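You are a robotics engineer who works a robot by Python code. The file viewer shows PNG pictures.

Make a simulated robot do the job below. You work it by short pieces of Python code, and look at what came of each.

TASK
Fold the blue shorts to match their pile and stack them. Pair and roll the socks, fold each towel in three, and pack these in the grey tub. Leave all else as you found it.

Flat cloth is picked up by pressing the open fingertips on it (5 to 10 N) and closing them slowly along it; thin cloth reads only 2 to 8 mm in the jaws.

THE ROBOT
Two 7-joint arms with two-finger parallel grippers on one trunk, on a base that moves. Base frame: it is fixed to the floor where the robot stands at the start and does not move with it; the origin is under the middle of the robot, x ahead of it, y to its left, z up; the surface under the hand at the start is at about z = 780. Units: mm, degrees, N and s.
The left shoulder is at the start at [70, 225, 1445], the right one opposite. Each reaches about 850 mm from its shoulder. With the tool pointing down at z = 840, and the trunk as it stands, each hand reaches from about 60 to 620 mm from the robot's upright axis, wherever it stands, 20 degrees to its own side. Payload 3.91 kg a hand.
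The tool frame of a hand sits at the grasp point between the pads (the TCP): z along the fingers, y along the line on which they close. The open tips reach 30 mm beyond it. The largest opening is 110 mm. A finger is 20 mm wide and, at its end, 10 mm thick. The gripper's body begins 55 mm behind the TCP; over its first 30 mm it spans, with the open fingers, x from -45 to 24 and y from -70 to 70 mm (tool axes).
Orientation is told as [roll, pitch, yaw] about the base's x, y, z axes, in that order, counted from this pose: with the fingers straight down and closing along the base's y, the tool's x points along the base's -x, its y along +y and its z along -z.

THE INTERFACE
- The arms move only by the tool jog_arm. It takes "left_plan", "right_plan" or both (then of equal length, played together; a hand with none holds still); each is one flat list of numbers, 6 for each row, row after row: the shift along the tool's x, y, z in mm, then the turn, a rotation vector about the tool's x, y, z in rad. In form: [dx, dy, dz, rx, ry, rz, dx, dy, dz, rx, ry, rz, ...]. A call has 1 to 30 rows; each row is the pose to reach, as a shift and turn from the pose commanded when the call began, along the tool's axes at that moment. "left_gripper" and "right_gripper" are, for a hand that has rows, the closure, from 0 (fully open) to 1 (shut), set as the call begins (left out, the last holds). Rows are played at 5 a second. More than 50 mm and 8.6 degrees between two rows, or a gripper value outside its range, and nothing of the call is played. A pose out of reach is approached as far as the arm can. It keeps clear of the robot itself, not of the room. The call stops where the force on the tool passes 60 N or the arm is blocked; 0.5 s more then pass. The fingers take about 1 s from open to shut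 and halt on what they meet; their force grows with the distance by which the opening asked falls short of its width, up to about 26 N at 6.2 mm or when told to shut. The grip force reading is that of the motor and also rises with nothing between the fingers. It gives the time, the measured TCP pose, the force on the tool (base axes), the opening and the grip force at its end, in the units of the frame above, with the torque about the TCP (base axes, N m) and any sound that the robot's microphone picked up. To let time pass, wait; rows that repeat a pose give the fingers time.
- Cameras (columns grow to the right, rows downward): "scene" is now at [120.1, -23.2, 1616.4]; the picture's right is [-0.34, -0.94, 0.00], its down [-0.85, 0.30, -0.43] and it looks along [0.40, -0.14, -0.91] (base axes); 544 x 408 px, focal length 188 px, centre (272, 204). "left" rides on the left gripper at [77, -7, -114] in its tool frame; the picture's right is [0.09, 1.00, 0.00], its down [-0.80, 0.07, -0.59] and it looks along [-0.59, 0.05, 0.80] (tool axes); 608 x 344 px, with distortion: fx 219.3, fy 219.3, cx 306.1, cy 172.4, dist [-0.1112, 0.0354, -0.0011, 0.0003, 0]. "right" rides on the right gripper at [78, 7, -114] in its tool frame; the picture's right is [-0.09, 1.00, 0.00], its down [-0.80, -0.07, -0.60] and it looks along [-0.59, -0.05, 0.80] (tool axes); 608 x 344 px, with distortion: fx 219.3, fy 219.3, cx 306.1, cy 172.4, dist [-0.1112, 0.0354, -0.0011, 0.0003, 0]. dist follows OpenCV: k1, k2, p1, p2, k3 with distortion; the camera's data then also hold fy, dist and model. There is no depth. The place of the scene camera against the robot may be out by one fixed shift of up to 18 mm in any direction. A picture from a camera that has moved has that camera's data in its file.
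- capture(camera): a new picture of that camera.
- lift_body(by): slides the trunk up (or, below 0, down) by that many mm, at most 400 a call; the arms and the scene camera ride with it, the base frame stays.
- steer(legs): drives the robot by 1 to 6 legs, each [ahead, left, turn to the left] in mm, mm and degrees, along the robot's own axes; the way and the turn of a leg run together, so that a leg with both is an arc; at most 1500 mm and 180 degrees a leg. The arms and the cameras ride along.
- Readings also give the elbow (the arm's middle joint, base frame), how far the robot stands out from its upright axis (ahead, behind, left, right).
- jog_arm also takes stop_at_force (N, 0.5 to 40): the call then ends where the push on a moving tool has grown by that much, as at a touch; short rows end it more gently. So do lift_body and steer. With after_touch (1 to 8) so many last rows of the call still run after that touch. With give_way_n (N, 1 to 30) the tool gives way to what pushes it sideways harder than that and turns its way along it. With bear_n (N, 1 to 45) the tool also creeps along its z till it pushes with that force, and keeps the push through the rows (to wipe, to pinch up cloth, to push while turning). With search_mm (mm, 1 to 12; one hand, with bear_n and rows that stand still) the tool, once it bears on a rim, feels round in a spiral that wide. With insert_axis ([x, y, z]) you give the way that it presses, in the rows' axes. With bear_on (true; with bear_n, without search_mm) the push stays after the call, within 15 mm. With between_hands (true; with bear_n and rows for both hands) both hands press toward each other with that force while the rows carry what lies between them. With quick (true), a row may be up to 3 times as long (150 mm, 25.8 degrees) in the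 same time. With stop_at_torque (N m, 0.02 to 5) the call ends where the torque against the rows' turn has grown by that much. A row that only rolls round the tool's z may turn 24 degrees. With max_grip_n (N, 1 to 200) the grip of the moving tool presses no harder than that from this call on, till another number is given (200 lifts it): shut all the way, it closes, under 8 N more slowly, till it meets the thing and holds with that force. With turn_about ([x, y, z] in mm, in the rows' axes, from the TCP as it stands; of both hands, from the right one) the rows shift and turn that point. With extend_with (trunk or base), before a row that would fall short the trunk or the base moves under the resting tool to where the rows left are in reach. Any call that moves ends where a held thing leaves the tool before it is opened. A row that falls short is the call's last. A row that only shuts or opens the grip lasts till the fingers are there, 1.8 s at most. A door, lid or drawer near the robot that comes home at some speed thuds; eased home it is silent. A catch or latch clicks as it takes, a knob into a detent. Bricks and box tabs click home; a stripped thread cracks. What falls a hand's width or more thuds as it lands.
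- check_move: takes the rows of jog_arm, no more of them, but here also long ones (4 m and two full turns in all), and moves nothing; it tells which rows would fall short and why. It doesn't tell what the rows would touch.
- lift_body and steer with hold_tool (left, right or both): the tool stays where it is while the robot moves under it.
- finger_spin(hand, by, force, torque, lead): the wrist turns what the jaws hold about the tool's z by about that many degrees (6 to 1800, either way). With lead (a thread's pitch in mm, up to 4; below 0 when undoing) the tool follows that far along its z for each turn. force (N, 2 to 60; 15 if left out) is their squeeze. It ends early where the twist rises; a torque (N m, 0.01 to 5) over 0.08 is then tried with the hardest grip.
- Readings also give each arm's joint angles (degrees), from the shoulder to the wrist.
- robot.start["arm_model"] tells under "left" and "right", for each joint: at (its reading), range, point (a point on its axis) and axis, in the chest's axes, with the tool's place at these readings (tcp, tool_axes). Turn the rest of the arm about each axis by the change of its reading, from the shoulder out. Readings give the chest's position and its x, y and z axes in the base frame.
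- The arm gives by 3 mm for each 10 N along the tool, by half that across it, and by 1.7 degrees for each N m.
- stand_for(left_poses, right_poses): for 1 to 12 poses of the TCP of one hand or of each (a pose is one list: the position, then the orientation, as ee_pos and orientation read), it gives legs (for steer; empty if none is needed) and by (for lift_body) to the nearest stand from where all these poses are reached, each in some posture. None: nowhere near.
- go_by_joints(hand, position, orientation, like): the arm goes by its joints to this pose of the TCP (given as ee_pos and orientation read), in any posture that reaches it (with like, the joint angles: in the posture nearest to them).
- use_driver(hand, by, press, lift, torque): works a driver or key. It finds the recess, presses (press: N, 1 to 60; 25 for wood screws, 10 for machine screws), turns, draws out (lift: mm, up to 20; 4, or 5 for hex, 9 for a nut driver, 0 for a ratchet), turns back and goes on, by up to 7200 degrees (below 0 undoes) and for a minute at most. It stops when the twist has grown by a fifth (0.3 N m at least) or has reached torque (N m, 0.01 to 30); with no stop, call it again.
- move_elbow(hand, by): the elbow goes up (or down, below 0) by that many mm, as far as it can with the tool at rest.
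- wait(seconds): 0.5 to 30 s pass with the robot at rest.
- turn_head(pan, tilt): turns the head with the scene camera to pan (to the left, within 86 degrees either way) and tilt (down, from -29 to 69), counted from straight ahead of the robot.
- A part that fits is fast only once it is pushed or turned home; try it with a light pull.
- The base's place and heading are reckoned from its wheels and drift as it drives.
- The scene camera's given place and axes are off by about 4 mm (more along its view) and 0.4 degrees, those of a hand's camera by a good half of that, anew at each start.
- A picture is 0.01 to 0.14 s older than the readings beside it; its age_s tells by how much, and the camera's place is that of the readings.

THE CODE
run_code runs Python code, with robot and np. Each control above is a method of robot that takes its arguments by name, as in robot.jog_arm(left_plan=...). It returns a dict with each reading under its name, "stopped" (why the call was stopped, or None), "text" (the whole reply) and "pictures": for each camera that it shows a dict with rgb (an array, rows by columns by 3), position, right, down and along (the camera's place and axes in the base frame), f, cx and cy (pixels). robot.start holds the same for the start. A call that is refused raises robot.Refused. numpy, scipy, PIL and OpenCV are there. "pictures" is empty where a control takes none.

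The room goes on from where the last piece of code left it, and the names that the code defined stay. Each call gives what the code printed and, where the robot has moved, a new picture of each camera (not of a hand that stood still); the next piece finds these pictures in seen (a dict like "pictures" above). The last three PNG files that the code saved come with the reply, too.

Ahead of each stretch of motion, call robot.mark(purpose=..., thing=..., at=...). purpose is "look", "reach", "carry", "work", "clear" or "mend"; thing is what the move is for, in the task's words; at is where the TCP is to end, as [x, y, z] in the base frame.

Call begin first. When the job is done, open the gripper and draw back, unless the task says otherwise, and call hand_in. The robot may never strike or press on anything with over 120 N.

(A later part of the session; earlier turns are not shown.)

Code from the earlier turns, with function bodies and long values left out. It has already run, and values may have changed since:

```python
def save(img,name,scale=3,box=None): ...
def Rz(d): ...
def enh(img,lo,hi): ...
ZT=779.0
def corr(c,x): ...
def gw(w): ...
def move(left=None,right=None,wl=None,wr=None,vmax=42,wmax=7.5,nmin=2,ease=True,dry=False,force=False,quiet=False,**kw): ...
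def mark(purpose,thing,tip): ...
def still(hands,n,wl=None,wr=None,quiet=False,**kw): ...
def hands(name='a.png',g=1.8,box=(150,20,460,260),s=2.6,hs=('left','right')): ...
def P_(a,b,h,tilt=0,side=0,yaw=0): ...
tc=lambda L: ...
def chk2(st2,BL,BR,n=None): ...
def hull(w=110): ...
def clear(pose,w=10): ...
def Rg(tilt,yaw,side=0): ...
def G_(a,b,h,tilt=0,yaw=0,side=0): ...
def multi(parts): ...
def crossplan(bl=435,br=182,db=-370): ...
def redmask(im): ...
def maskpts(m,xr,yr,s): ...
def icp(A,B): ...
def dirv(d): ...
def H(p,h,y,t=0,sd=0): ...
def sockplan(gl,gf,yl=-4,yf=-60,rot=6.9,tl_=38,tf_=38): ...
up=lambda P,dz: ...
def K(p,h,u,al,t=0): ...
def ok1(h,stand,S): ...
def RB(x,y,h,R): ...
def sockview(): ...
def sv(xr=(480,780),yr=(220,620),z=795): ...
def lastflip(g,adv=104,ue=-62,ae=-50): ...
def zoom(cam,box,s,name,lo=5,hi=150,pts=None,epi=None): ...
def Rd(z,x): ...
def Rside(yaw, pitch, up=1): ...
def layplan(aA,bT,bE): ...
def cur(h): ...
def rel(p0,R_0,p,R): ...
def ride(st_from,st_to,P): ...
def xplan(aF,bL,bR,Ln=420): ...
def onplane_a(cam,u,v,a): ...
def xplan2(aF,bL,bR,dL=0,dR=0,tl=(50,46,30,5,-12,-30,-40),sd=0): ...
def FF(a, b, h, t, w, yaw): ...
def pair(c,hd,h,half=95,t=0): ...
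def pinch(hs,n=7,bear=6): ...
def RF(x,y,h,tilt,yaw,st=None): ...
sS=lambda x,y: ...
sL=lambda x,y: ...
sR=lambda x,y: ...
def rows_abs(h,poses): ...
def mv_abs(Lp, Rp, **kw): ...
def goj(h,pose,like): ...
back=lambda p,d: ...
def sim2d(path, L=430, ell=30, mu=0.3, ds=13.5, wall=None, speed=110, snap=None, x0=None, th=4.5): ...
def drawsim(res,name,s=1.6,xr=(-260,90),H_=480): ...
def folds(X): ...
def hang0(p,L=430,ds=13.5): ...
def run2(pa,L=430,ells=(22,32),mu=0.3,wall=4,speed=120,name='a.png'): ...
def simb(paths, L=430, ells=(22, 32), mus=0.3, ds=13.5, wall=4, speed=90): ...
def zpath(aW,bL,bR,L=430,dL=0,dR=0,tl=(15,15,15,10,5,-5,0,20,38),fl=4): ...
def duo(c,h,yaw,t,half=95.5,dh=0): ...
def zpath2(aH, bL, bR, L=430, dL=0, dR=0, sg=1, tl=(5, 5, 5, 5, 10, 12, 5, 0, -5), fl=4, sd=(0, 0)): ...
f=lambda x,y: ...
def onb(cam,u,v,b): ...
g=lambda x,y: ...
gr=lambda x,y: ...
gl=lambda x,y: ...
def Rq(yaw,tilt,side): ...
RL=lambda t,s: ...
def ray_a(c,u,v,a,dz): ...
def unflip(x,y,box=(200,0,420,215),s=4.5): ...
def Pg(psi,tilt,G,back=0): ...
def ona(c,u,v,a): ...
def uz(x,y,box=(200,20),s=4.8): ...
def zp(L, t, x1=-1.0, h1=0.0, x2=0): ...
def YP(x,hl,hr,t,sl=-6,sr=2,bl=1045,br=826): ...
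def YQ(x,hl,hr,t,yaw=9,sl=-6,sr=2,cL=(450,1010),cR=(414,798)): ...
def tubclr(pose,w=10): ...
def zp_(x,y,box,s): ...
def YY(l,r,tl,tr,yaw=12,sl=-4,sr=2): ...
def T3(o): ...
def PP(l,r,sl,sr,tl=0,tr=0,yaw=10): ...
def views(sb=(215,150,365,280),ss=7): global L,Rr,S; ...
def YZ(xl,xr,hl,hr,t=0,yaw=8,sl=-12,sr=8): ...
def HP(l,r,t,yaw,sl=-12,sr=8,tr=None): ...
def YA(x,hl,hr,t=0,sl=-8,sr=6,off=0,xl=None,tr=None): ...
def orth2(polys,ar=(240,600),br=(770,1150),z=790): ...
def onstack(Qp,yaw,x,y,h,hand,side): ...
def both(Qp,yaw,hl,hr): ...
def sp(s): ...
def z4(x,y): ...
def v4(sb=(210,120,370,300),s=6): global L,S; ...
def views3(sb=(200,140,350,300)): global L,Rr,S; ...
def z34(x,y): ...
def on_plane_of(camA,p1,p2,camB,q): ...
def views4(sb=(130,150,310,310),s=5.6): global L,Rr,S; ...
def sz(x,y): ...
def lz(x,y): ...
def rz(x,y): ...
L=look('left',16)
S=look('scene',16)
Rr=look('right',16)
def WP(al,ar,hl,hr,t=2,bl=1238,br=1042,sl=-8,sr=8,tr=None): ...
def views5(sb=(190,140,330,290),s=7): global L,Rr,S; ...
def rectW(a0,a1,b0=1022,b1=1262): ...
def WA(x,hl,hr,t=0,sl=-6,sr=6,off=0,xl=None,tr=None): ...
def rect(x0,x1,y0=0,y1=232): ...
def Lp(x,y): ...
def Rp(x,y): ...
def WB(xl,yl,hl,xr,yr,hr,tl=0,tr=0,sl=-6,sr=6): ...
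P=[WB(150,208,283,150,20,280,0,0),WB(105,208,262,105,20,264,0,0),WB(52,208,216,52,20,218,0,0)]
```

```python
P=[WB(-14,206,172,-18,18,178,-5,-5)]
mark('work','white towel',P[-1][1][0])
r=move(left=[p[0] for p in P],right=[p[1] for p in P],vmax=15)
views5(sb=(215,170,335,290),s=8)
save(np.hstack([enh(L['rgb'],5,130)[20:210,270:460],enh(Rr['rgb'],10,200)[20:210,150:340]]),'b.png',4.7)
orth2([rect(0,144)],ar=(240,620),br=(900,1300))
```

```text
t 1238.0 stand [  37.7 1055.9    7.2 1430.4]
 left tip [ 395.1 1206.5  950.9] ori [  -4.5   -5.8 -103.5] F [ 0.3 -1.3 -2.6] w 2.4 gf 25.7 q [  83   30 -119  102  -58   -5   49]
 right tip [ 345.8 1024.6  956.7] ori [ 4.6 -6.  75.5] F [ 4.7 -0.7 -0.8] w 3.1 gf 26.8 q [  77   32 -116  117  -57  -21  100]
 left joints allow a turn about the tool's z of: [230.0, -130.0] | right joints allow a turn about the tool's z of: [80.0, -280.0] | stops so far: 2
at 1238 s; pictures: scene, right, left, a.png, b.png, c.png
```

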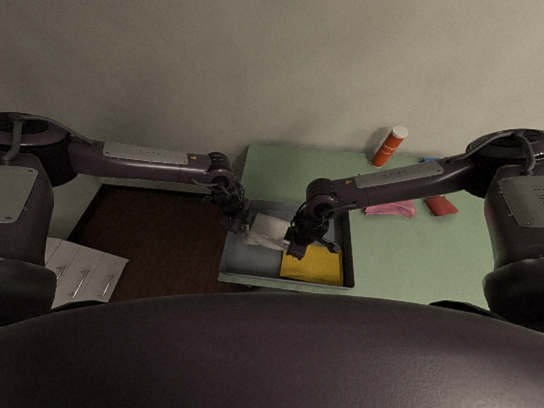

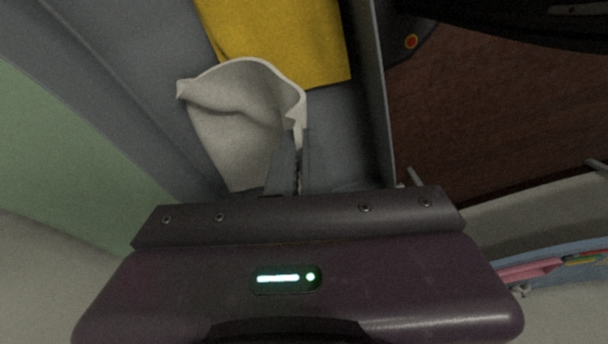

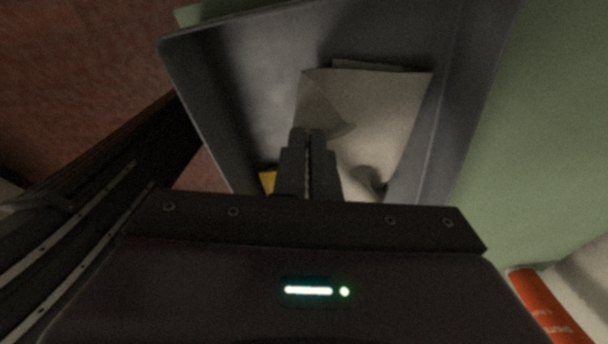

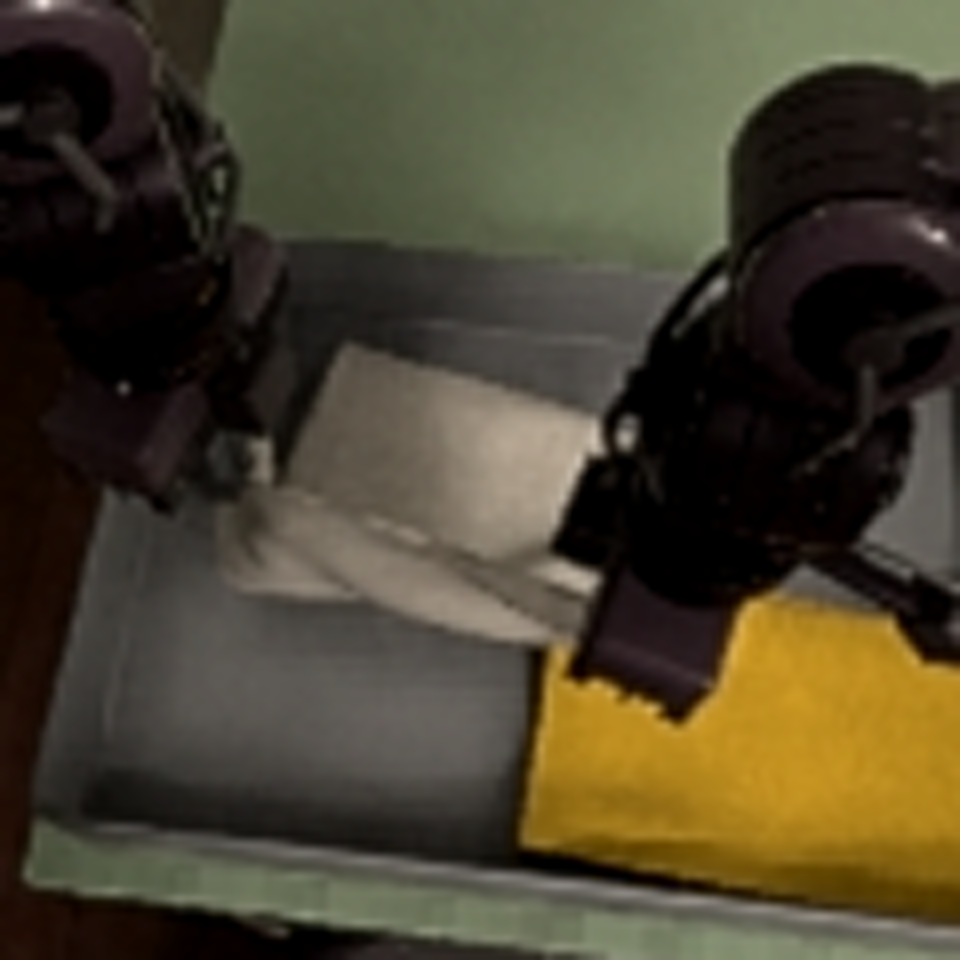

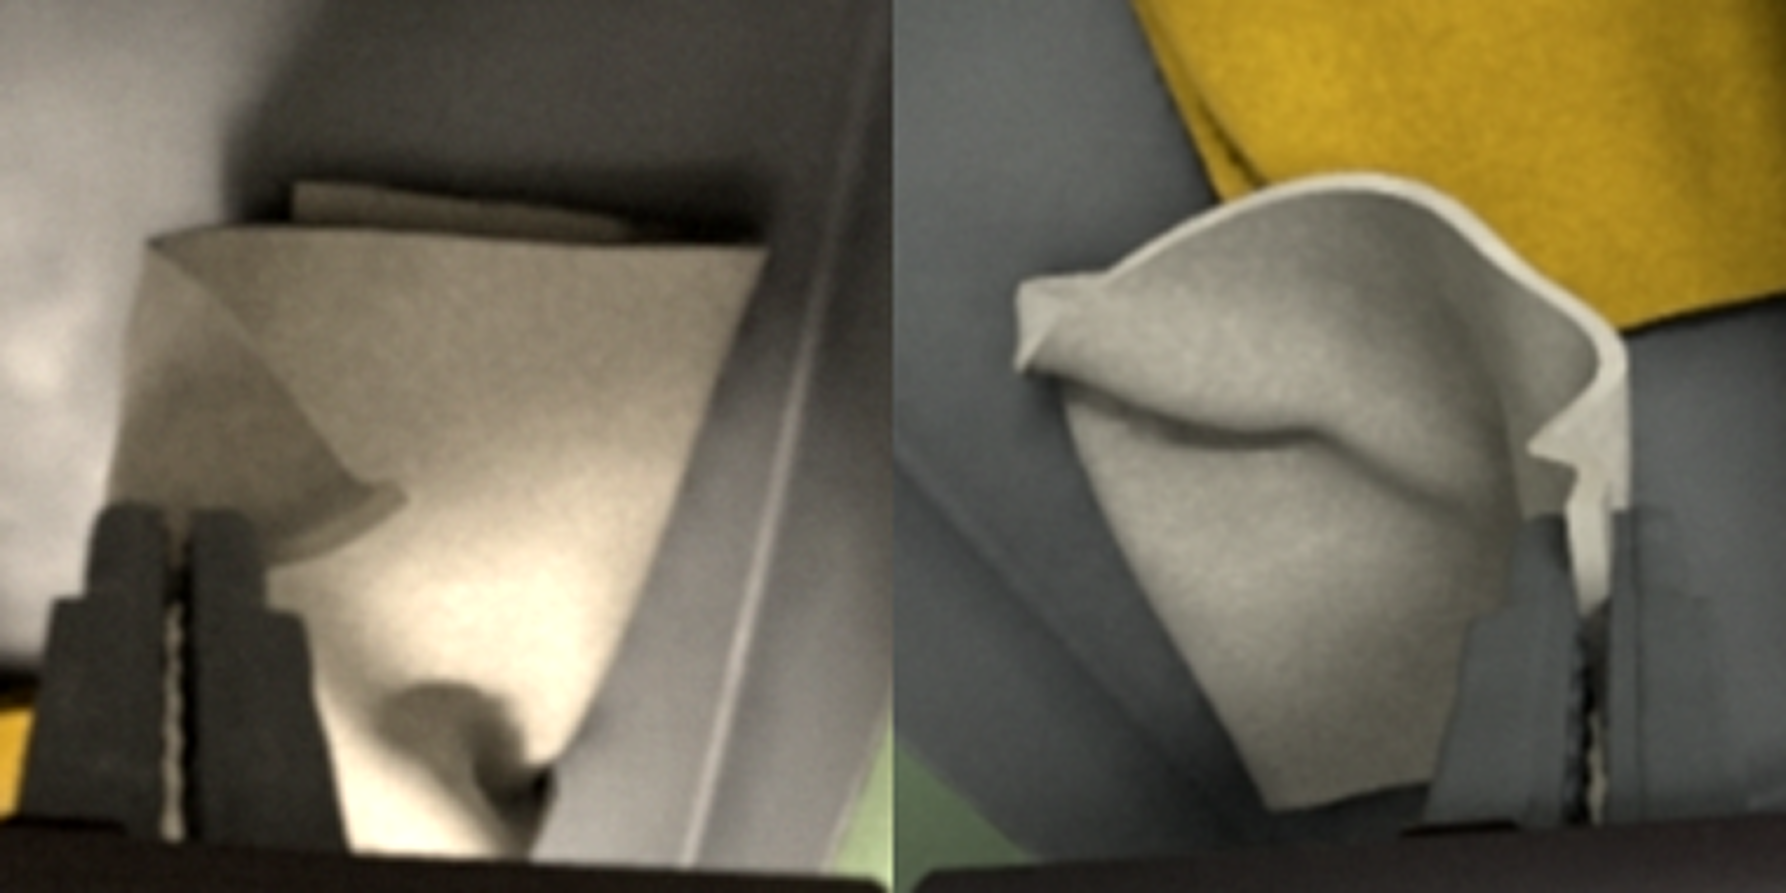

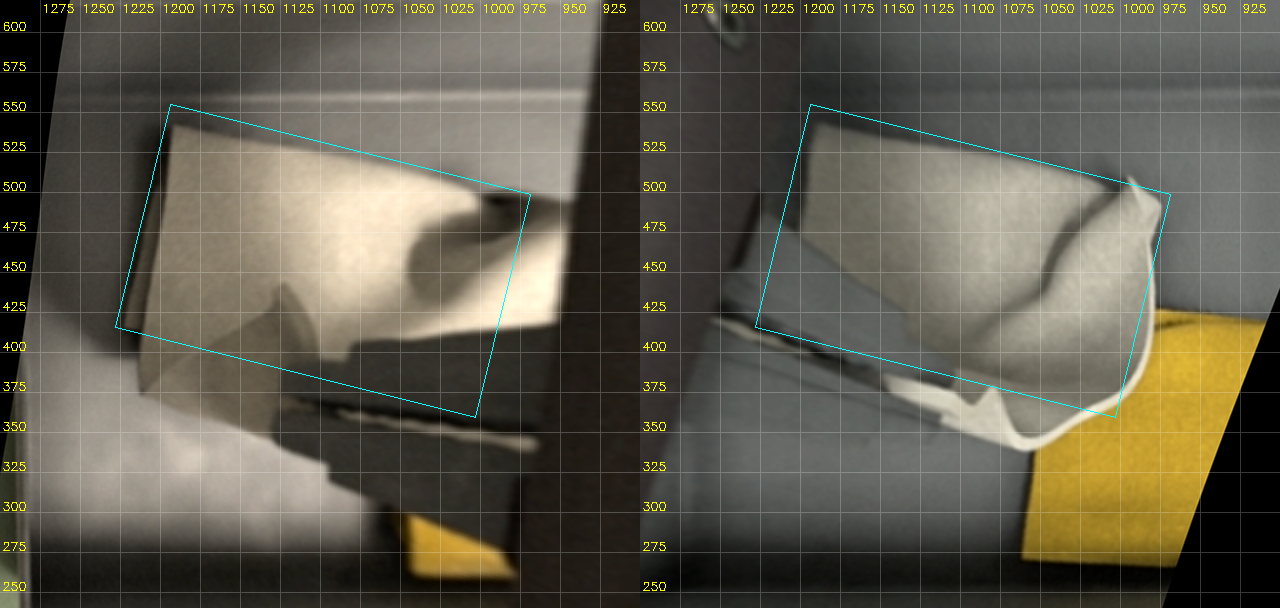

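```python
P=[WB(-16,217,146,-16,29,146,-4,-4),WB(20,217,136,20,29,136,-3,-3),WB(54,215,119,54,27,120,-2,-2)]
mark('work','white towel',P[-1][1][0])
r=move(left=[p[0] for p in P],right=[p[1] for p in P],vmax=15)
views5(sb=(215,170,335,290),s=8)
save(np.hstack([enh(L['rgb'],5,130)[20:210,220:410],enh(Rr['rgb'],10,200)[20:210,200:390]]),'b.png',4.7)
orth2([rect(0,144)],ar=(240,620),br=(900,1300))
```

```text
t 1240.5 stand [  37.7 1055.9    7.2 1430.2]
 left tip [ 463.3 1198.4  898. ] ori [  -2.5   -6.  -103.7] F [-1.4 -3.8 -0.6] w 2.4 gf 26.5 q [  78   21 -120   82  -52   -1   40]
 right tip [ 418.1 1016.   898.2] ori [ 2.4 -6.  76. ] F [ 0.7  1.5 -1.9] w 3.1 gf 25.7 q [  74   30 -118   99  -50  -17   86]
 left joints allow a turn about the tool's z of: [230.0, -150.0] | right joints allow a turn about the tool's z of: [100.0, -270.0] | stops so far: 2
at 1241 s; pictures: scene, right, left, a.png, b.png, c.png
```

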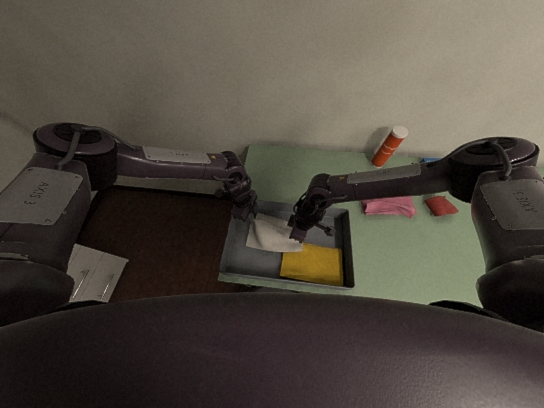

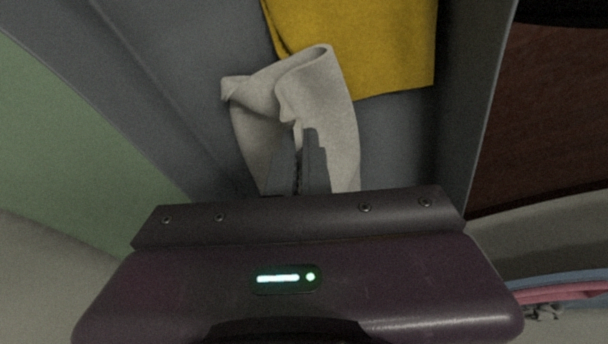

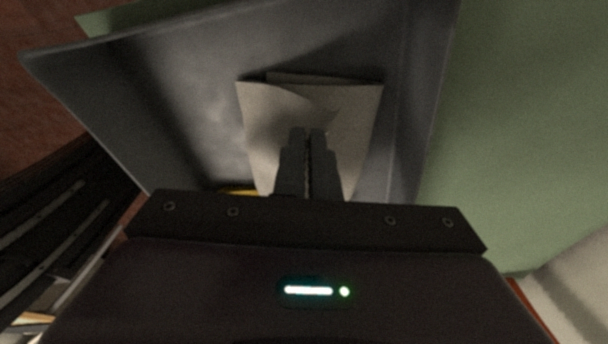

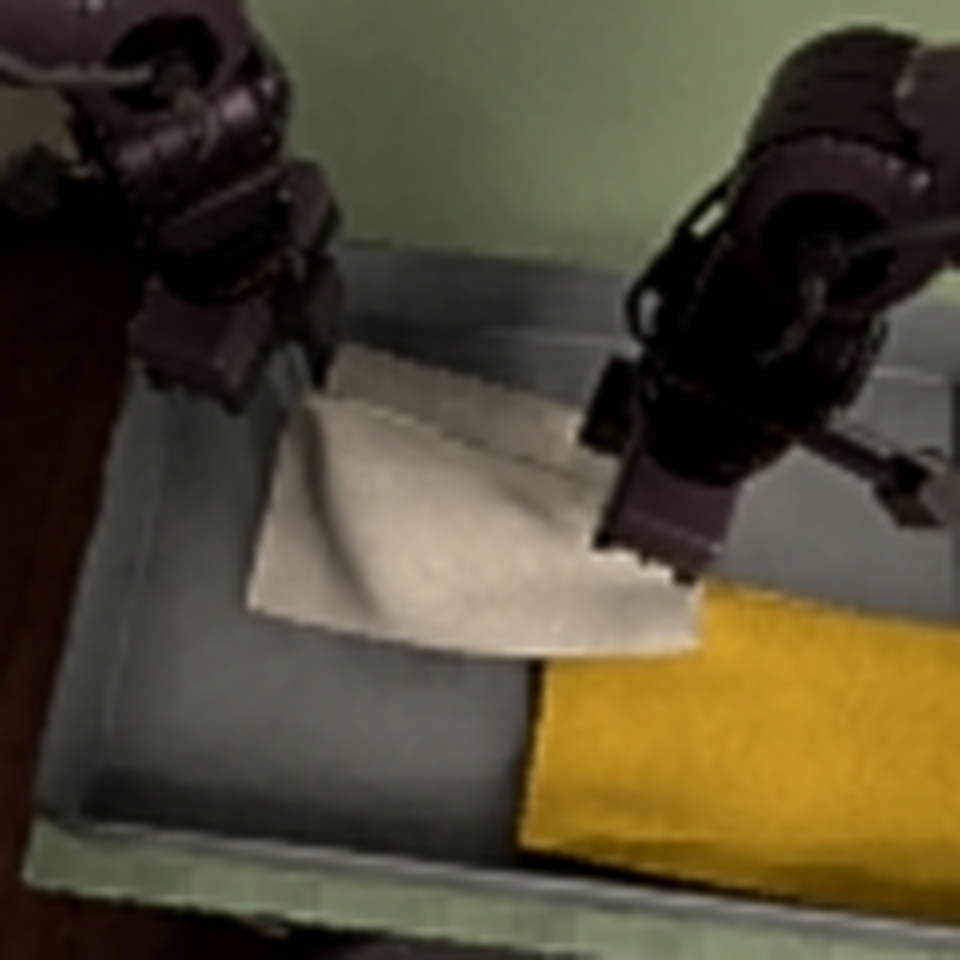

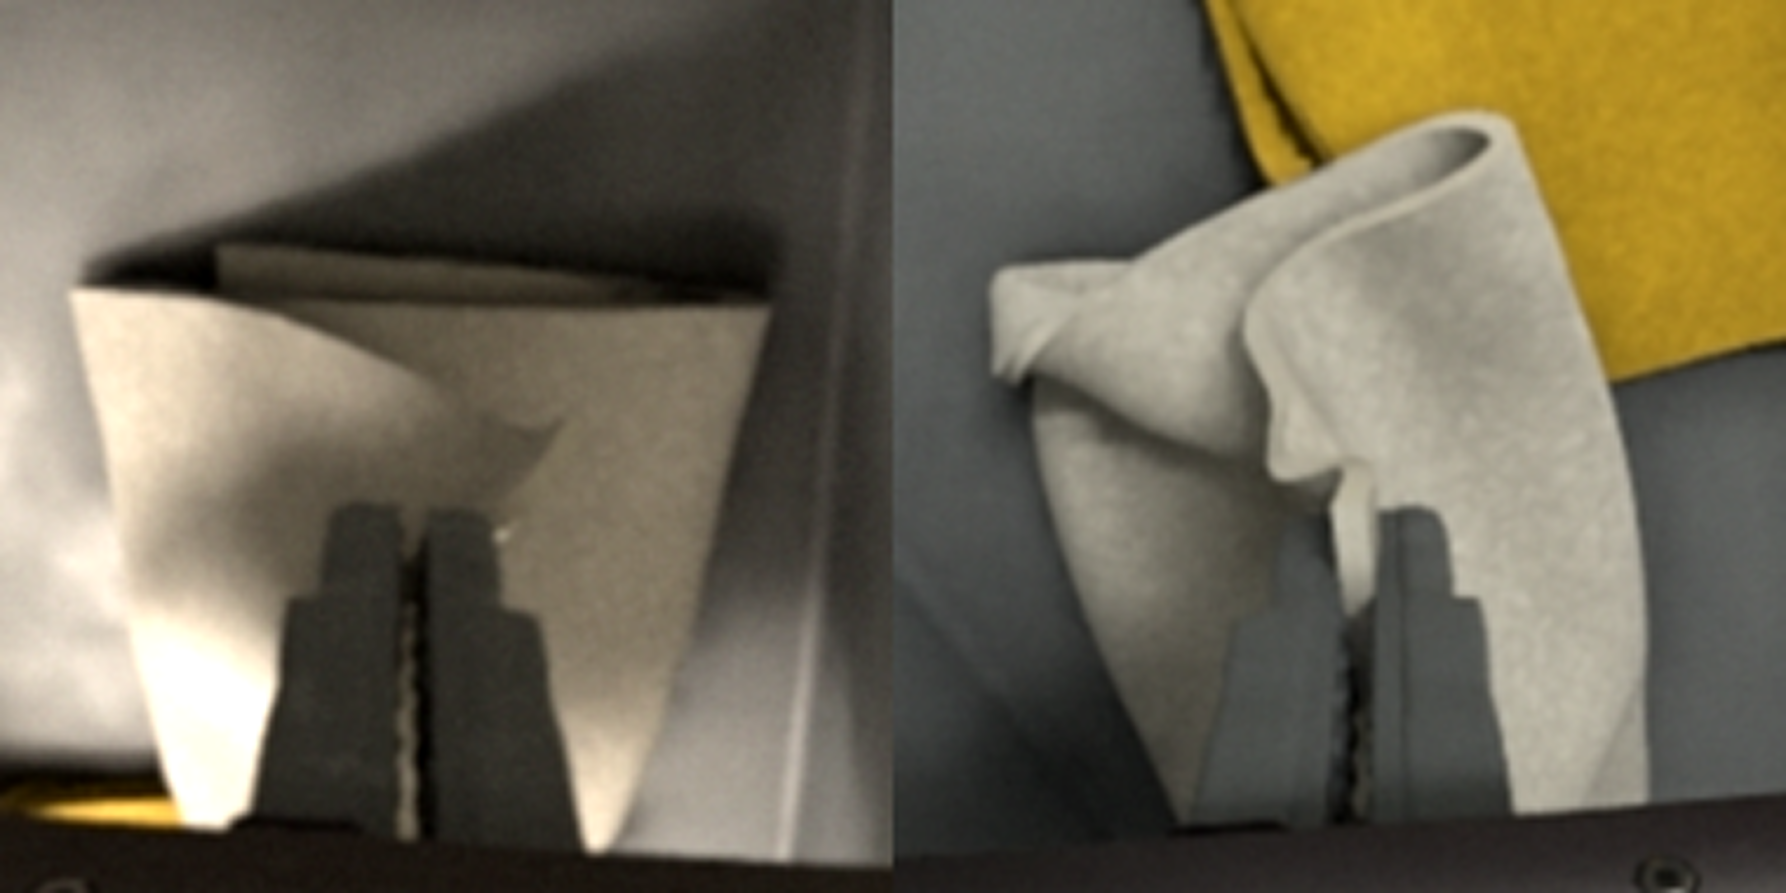

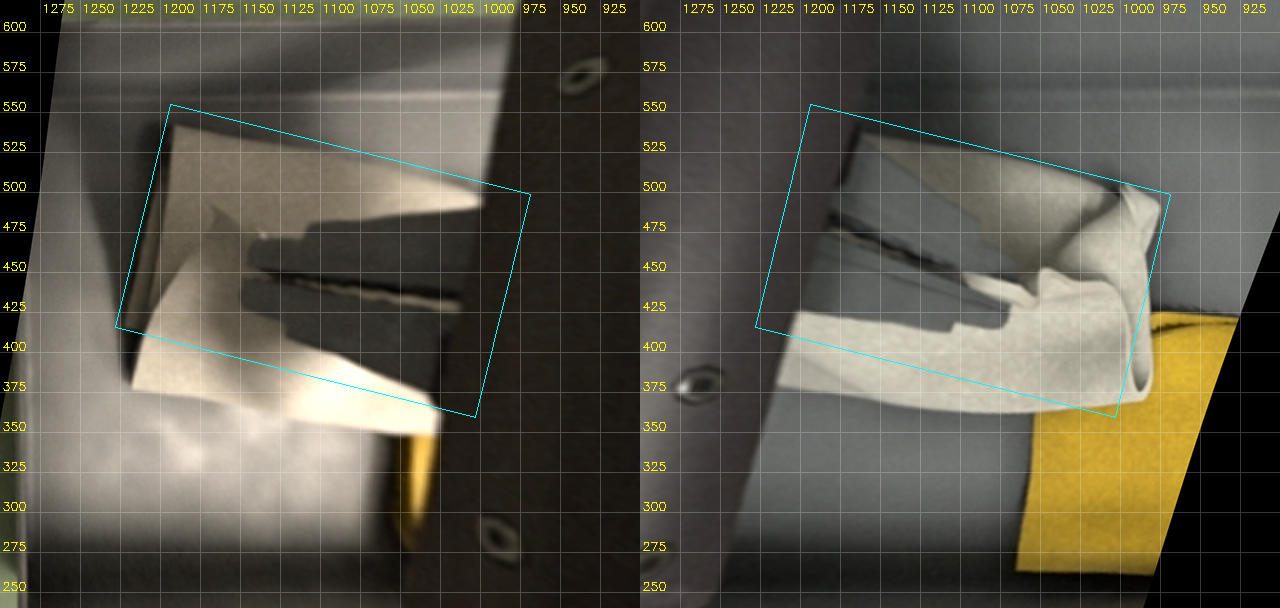

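```python
T3([(Rr,330.2-.5,46.6-.5),(S,302.1-.5,250.6-.5)])
T3([(L,220+72/4.7-.5,20+290/4.7-.5),(S,215+249/8-.5,170+607/8-.5)])
zoom(Rr,(210,35,370,150),7,'a.png',10,200)
```

```text
[375. 976.  53.] [array([ 0.3, -0.7]), array([-0.1, -0.1])]
[ 376. 1216.    6.] [array([0.2, 0.2]), array([-0.,  0.])]
at 1241 s; pictures: a.png
```

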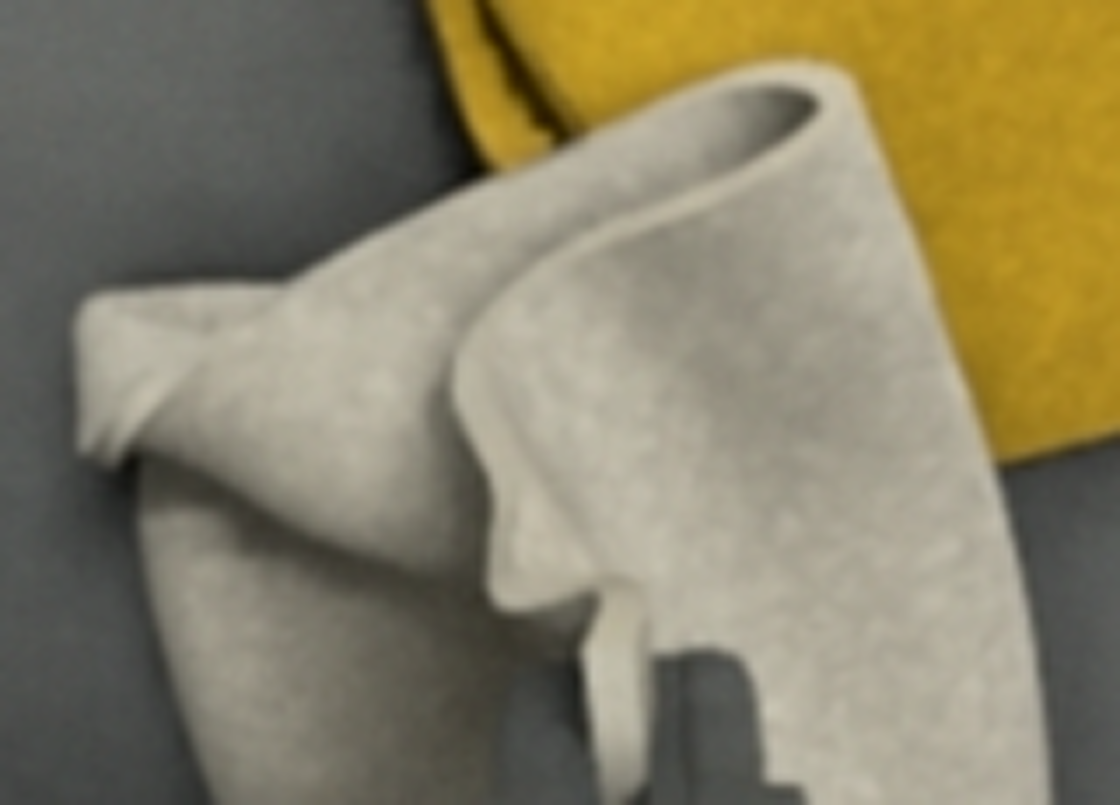

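```python
def WT(l,r,tl=0,tr=0,sl=-6,sr=6,yl=8,yr=8):
    return ([l[0],l[1],ZT+l[2]],Rz(-yl)@Rg(tl,-90,sl)),([r[0],r[1],ZT+r[2]],Rz(-yr)@Rg(tr,90,sr))
P=[WT((497,1190,90),(458,1006,104),0,0,yl=11,yr=11),WT((520,1184,54),(482,1000,76),3,0,-5,5,9,8),WT((526,1181,27),(490,998,52),5,0,-4,4,8,6)]
print([(tubclr(p[0]),tubclr(p[1])) for p in P])
mark('work','white towel',P[-1][0][0])
r=move(left=[p[0] for p in P],right=[p[1] for p in P],vmax=14)
views5(sb=(215,170,335,290),s=8)
save(np.hstack([enh(L['rgb'],5,130)[20:210,130:370],enh(Rr['rgb'],10,200)[20:210,220:460]]),'b.png',3.7)
orth2([rect(0,144)],ar=(240,620),br=(900,1300))
```

```text
[(74.0, 88.0), (38.5, 60.6), (14.2, 37.1)]
t 1242.9 stand [  37.7 1055.9    7.2 1430.7]
 left tip [ 526.  1180.7  805.9] ori [  5.3  -4.2 -98.7] F [-1.5 -3.8 -3.2] w 2.4 gf 25.8 q [  65    8 -121   54  -41   -2   36]
 right tip [489.9 997.6 831.3] ori [-0.1 -4.1 83.7] F [2.4 1.7 0.9] w 3.1 gf 26.4 q [  70   22 -122   76  -43   -9   69]
 left joints allow a turn about the tool's z of: [230.0, -260.0] | right joints allow a turn about the tool's z of: [260.0, -250.0] | stops so far: 2
at 1243 s; pictures: scene, right, left, a.png, b.png, c.png
```

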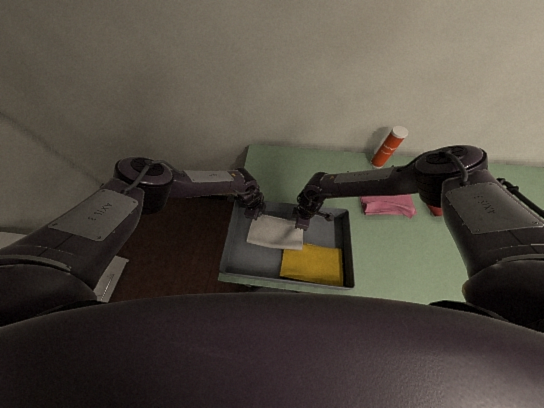

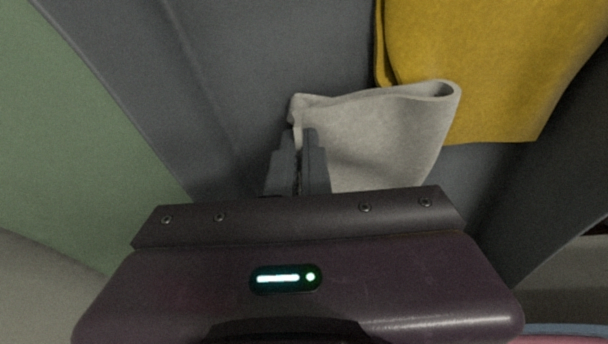

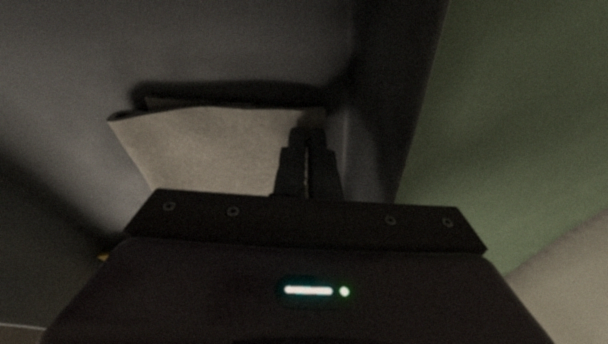

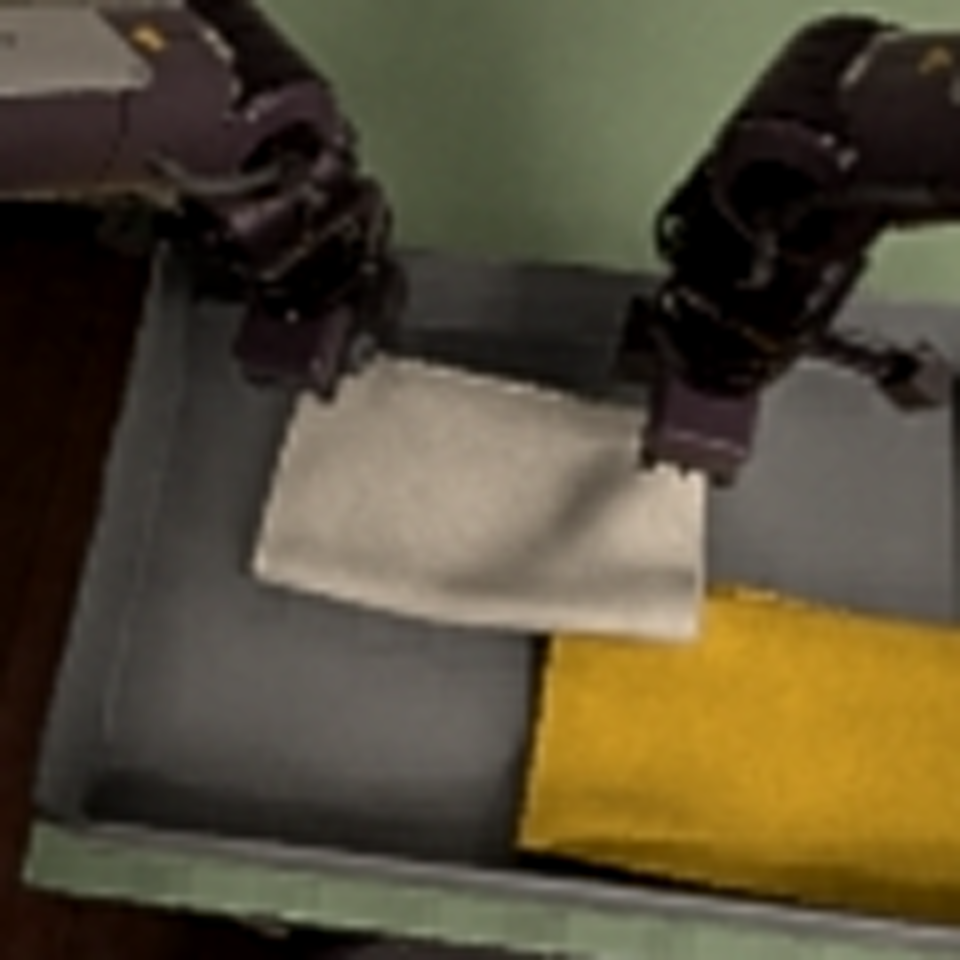

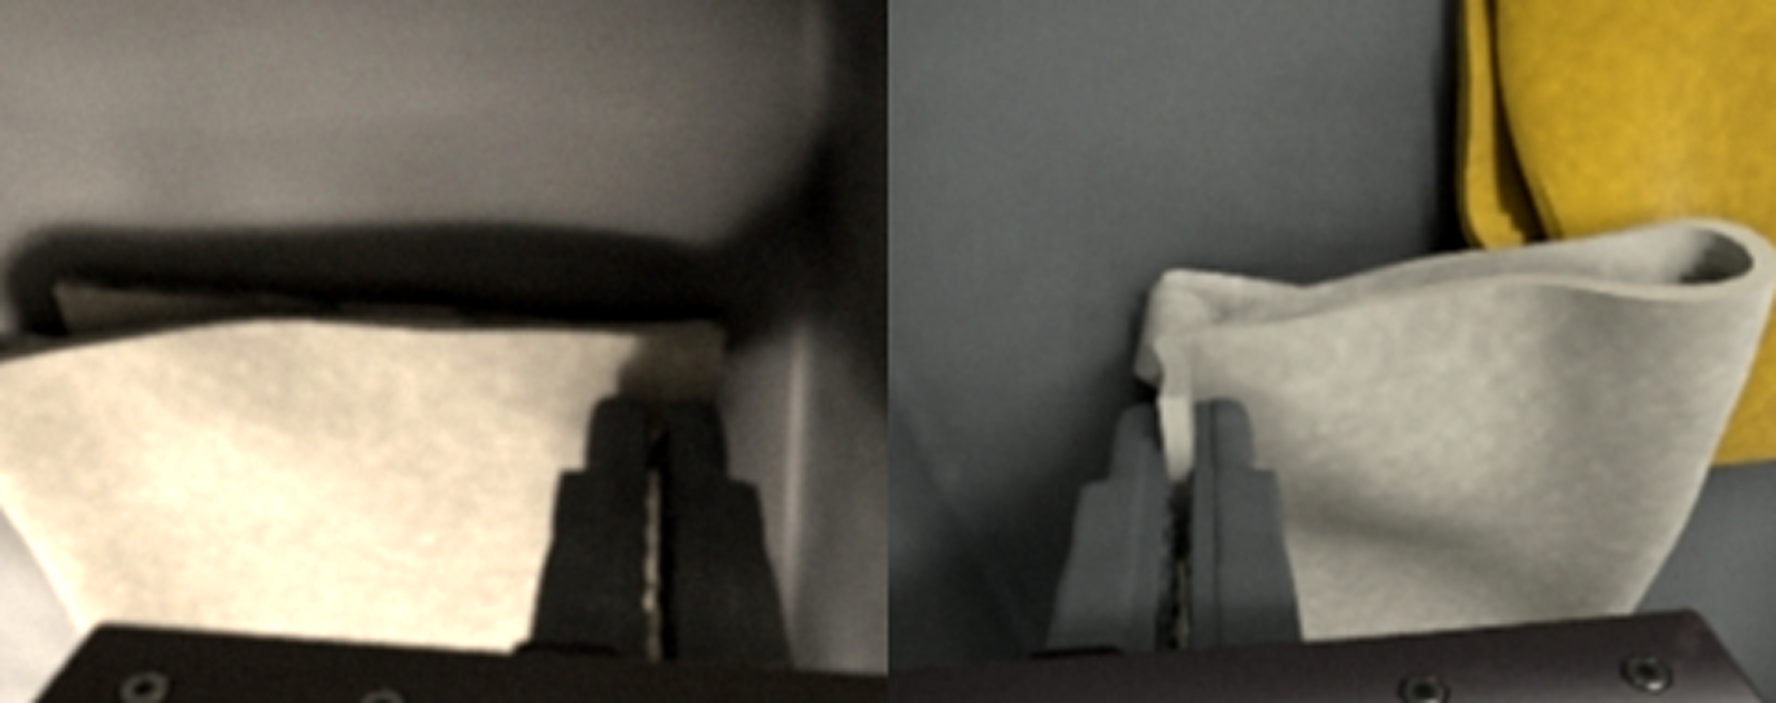

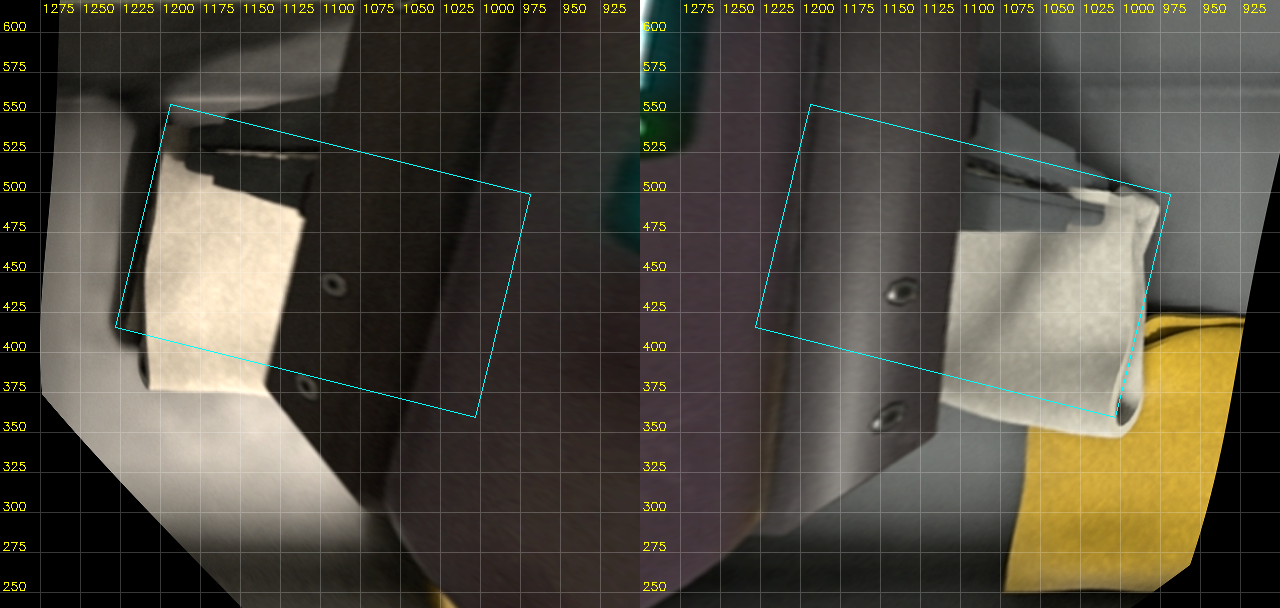

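```python
mark('clear','white towel',[520,1185,ZT+190])
p=WT((526,1181,23),(492,998,44),5,0,-4,4,8,6)
r=move(left=[p[0]],right=[p[1]],vmax=8,quiet=True)
r=still(['left','right'],2,wl=20,wr=26,quiet=True)
P=[WT((532,1181,25),(520,996,40),5,0,-4,4,8,6),WT((530,1186,70),(530,985,75),4,0,-4,4,8,6),WT((490,1215,200),(480,930,200),0,0,-4,4,6,4)]
print([(tubclr(p[0],20),tubclr(p[1],26)) for p in P])
r=move(left=[p[0] for p in P[:2]],right=[p[1] for p in P[:2]],vmax=14,quiet=True)
r=move(left=[P[2][0]],right=[P[2][1]],vmax=34)
views5(sb=(215,185,365,295),s=7)
save(np.hstack([enh(L['rgb'],5,140)[20:210,170:410],enh(Rr['rgb'],10,200)[20:210,200:440]]),'b.png',3.7)
orth2([],ar=(240,620),br=(900,1300),z=795)
```

```text
[(12.2, 25.1), (51.9, 60.1), (185.1, 185.1)]
t 1252.8 stand [  37.7 1055.9    7.2 1430. ]
 left tip [ 489.9 1215.1  978.1] ori [  0.1  -3.7 -95.6] F [ 1.5 -2.  -3. ] w 20.5 gf 0.0 q [  86   27 -115   91  -60   -2   51]
 right tip [480.7 929.4 979.7] ori [ 0.  -4.2 85.8] F [-0.3 -0.4 -3.2] w 26.2 gf 0.0 q [  90   44 -121  106  -56   -7   71]
 left joints allow a turn about the tool's z of: [240.0, -130.0] | right joints allow a turn about the tool's z of: [110.0, -250.0] | stops so far: 2
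at 1253 s; pictures: scene, right, left, a.png, b.png, c.png
```

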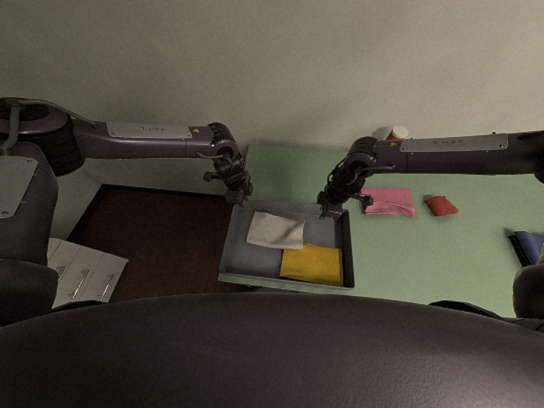

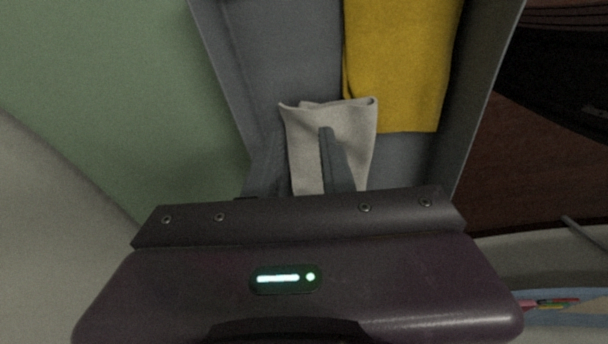

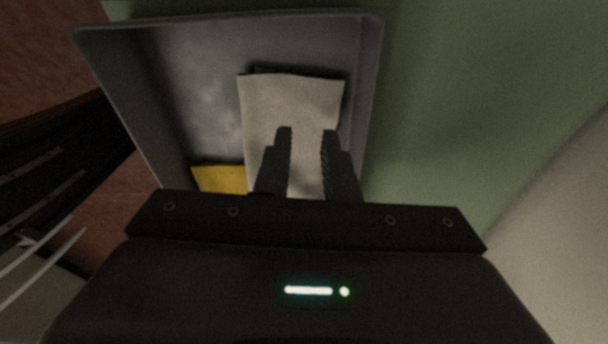

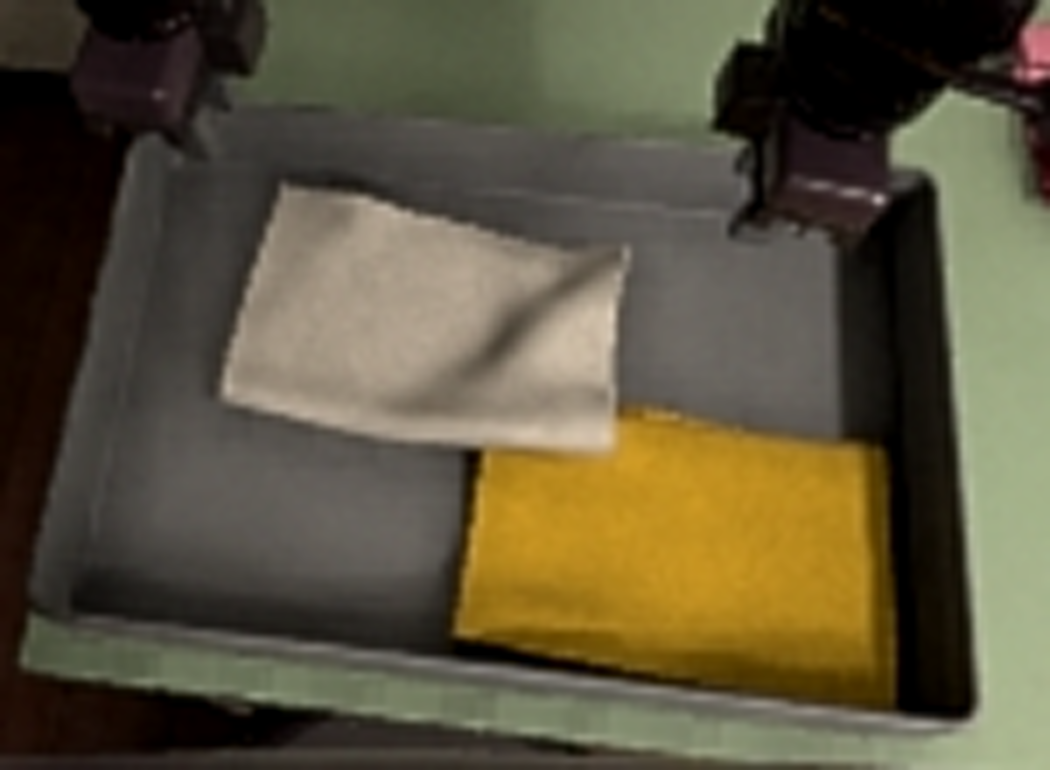

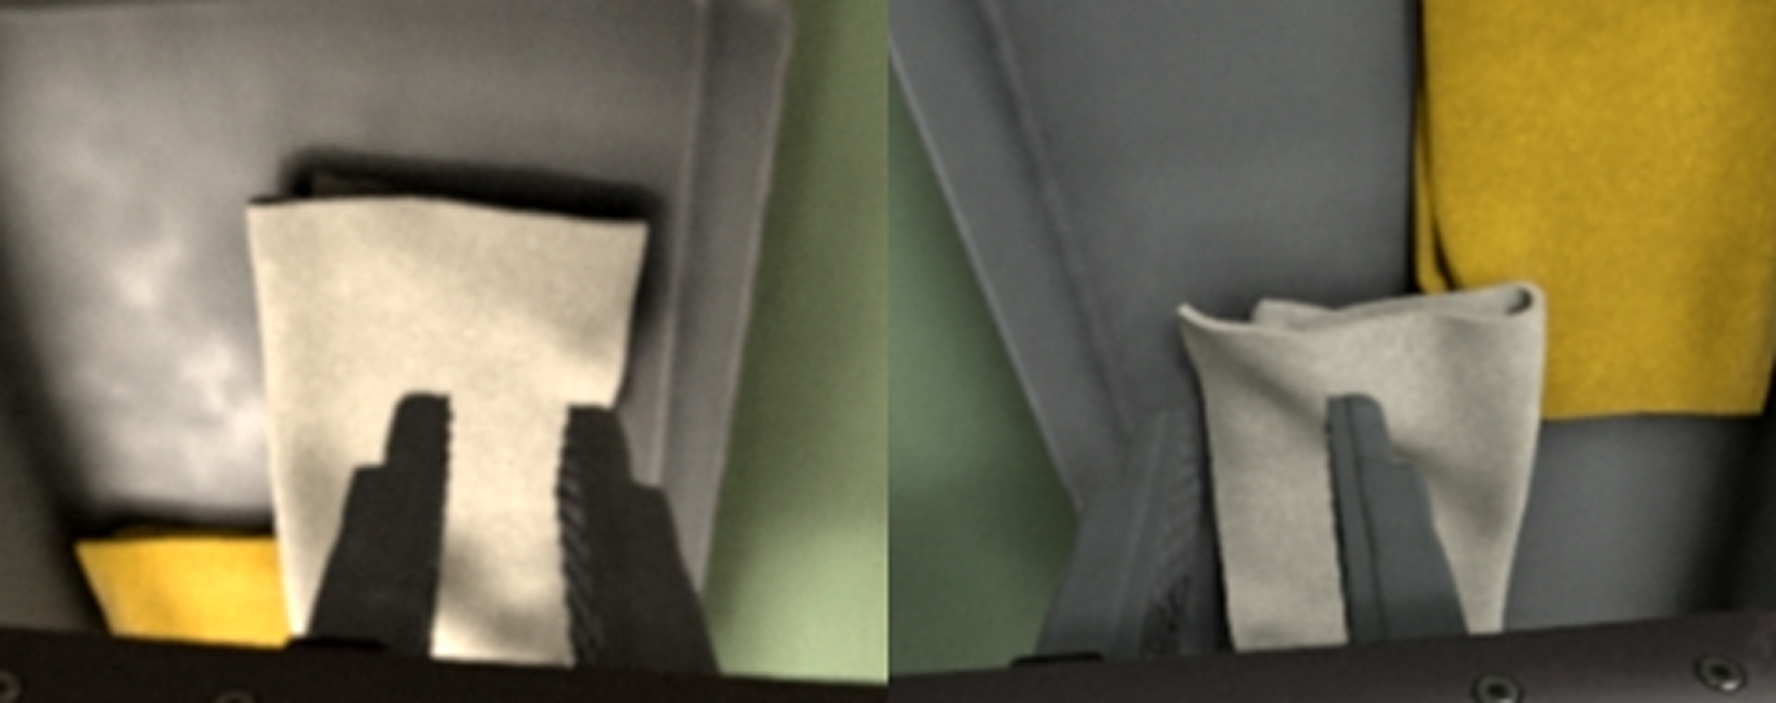

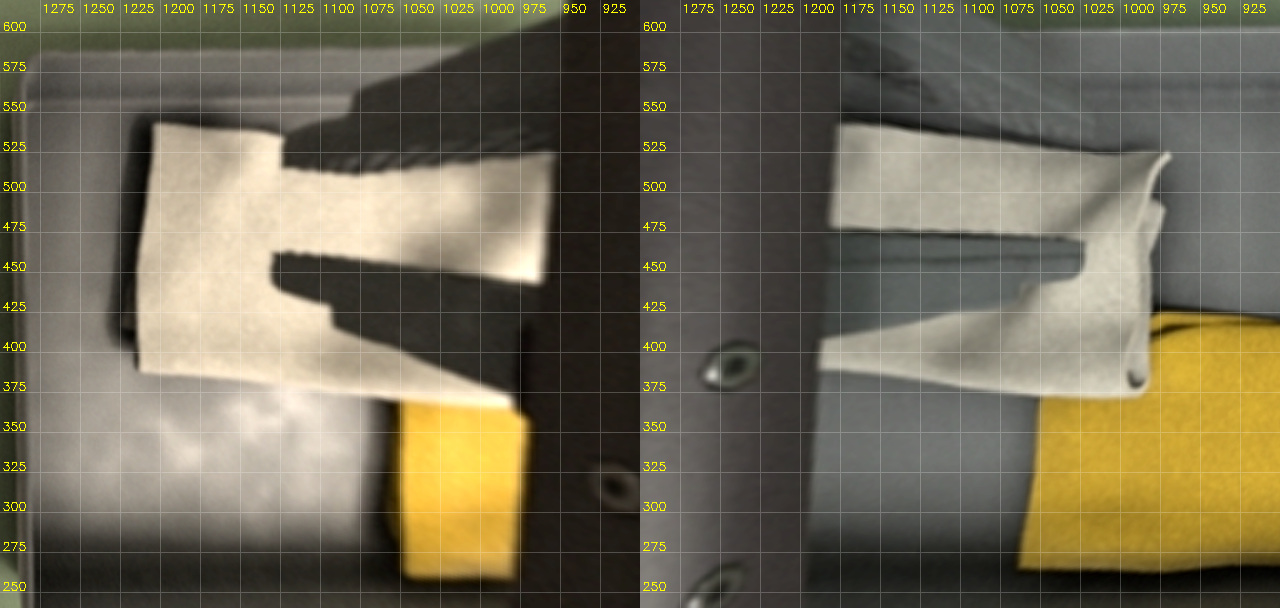

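```python
def Rq(x,y): return (Rr,200+(x-888)/3.7-.5,20+y/3.7-.5)
def Sq(x,y): return (S,215+x/7-.5,185+y/7-.5)
T3([Rq(1180,310),Sq(629,246)])
T3([Rq(1543,290),Sq(613,450)])
def Lq(x,y): return (L,170+x/3.7-.5,20+y/3.7-.5)
T3([Lq(248,207),Sq(222,397)])
T3([Lq(646,222),Sq(282,185)])
zoom(Rr,(265,75,395,165),8,'a.png',10,200)
zoom(S,(340,170,480,235),7,'b.png',10,190)
```

```text
[523. 967.  26.] [array([-0.4,  0.4]), array([0.1, 0.2])]
[382. 973.  48.] [array([-0.,  0.]), array([ 0., -0.])]
[ 390. 1214.   22.] [array([0.2, 0.2]), array([-0.1,  0. ])]
[ 544. 1204.   14.] [array([0.4, 0.3]), array([-0.1,  0.1])]
at 1253 s; pictures: a.png, b.png
```

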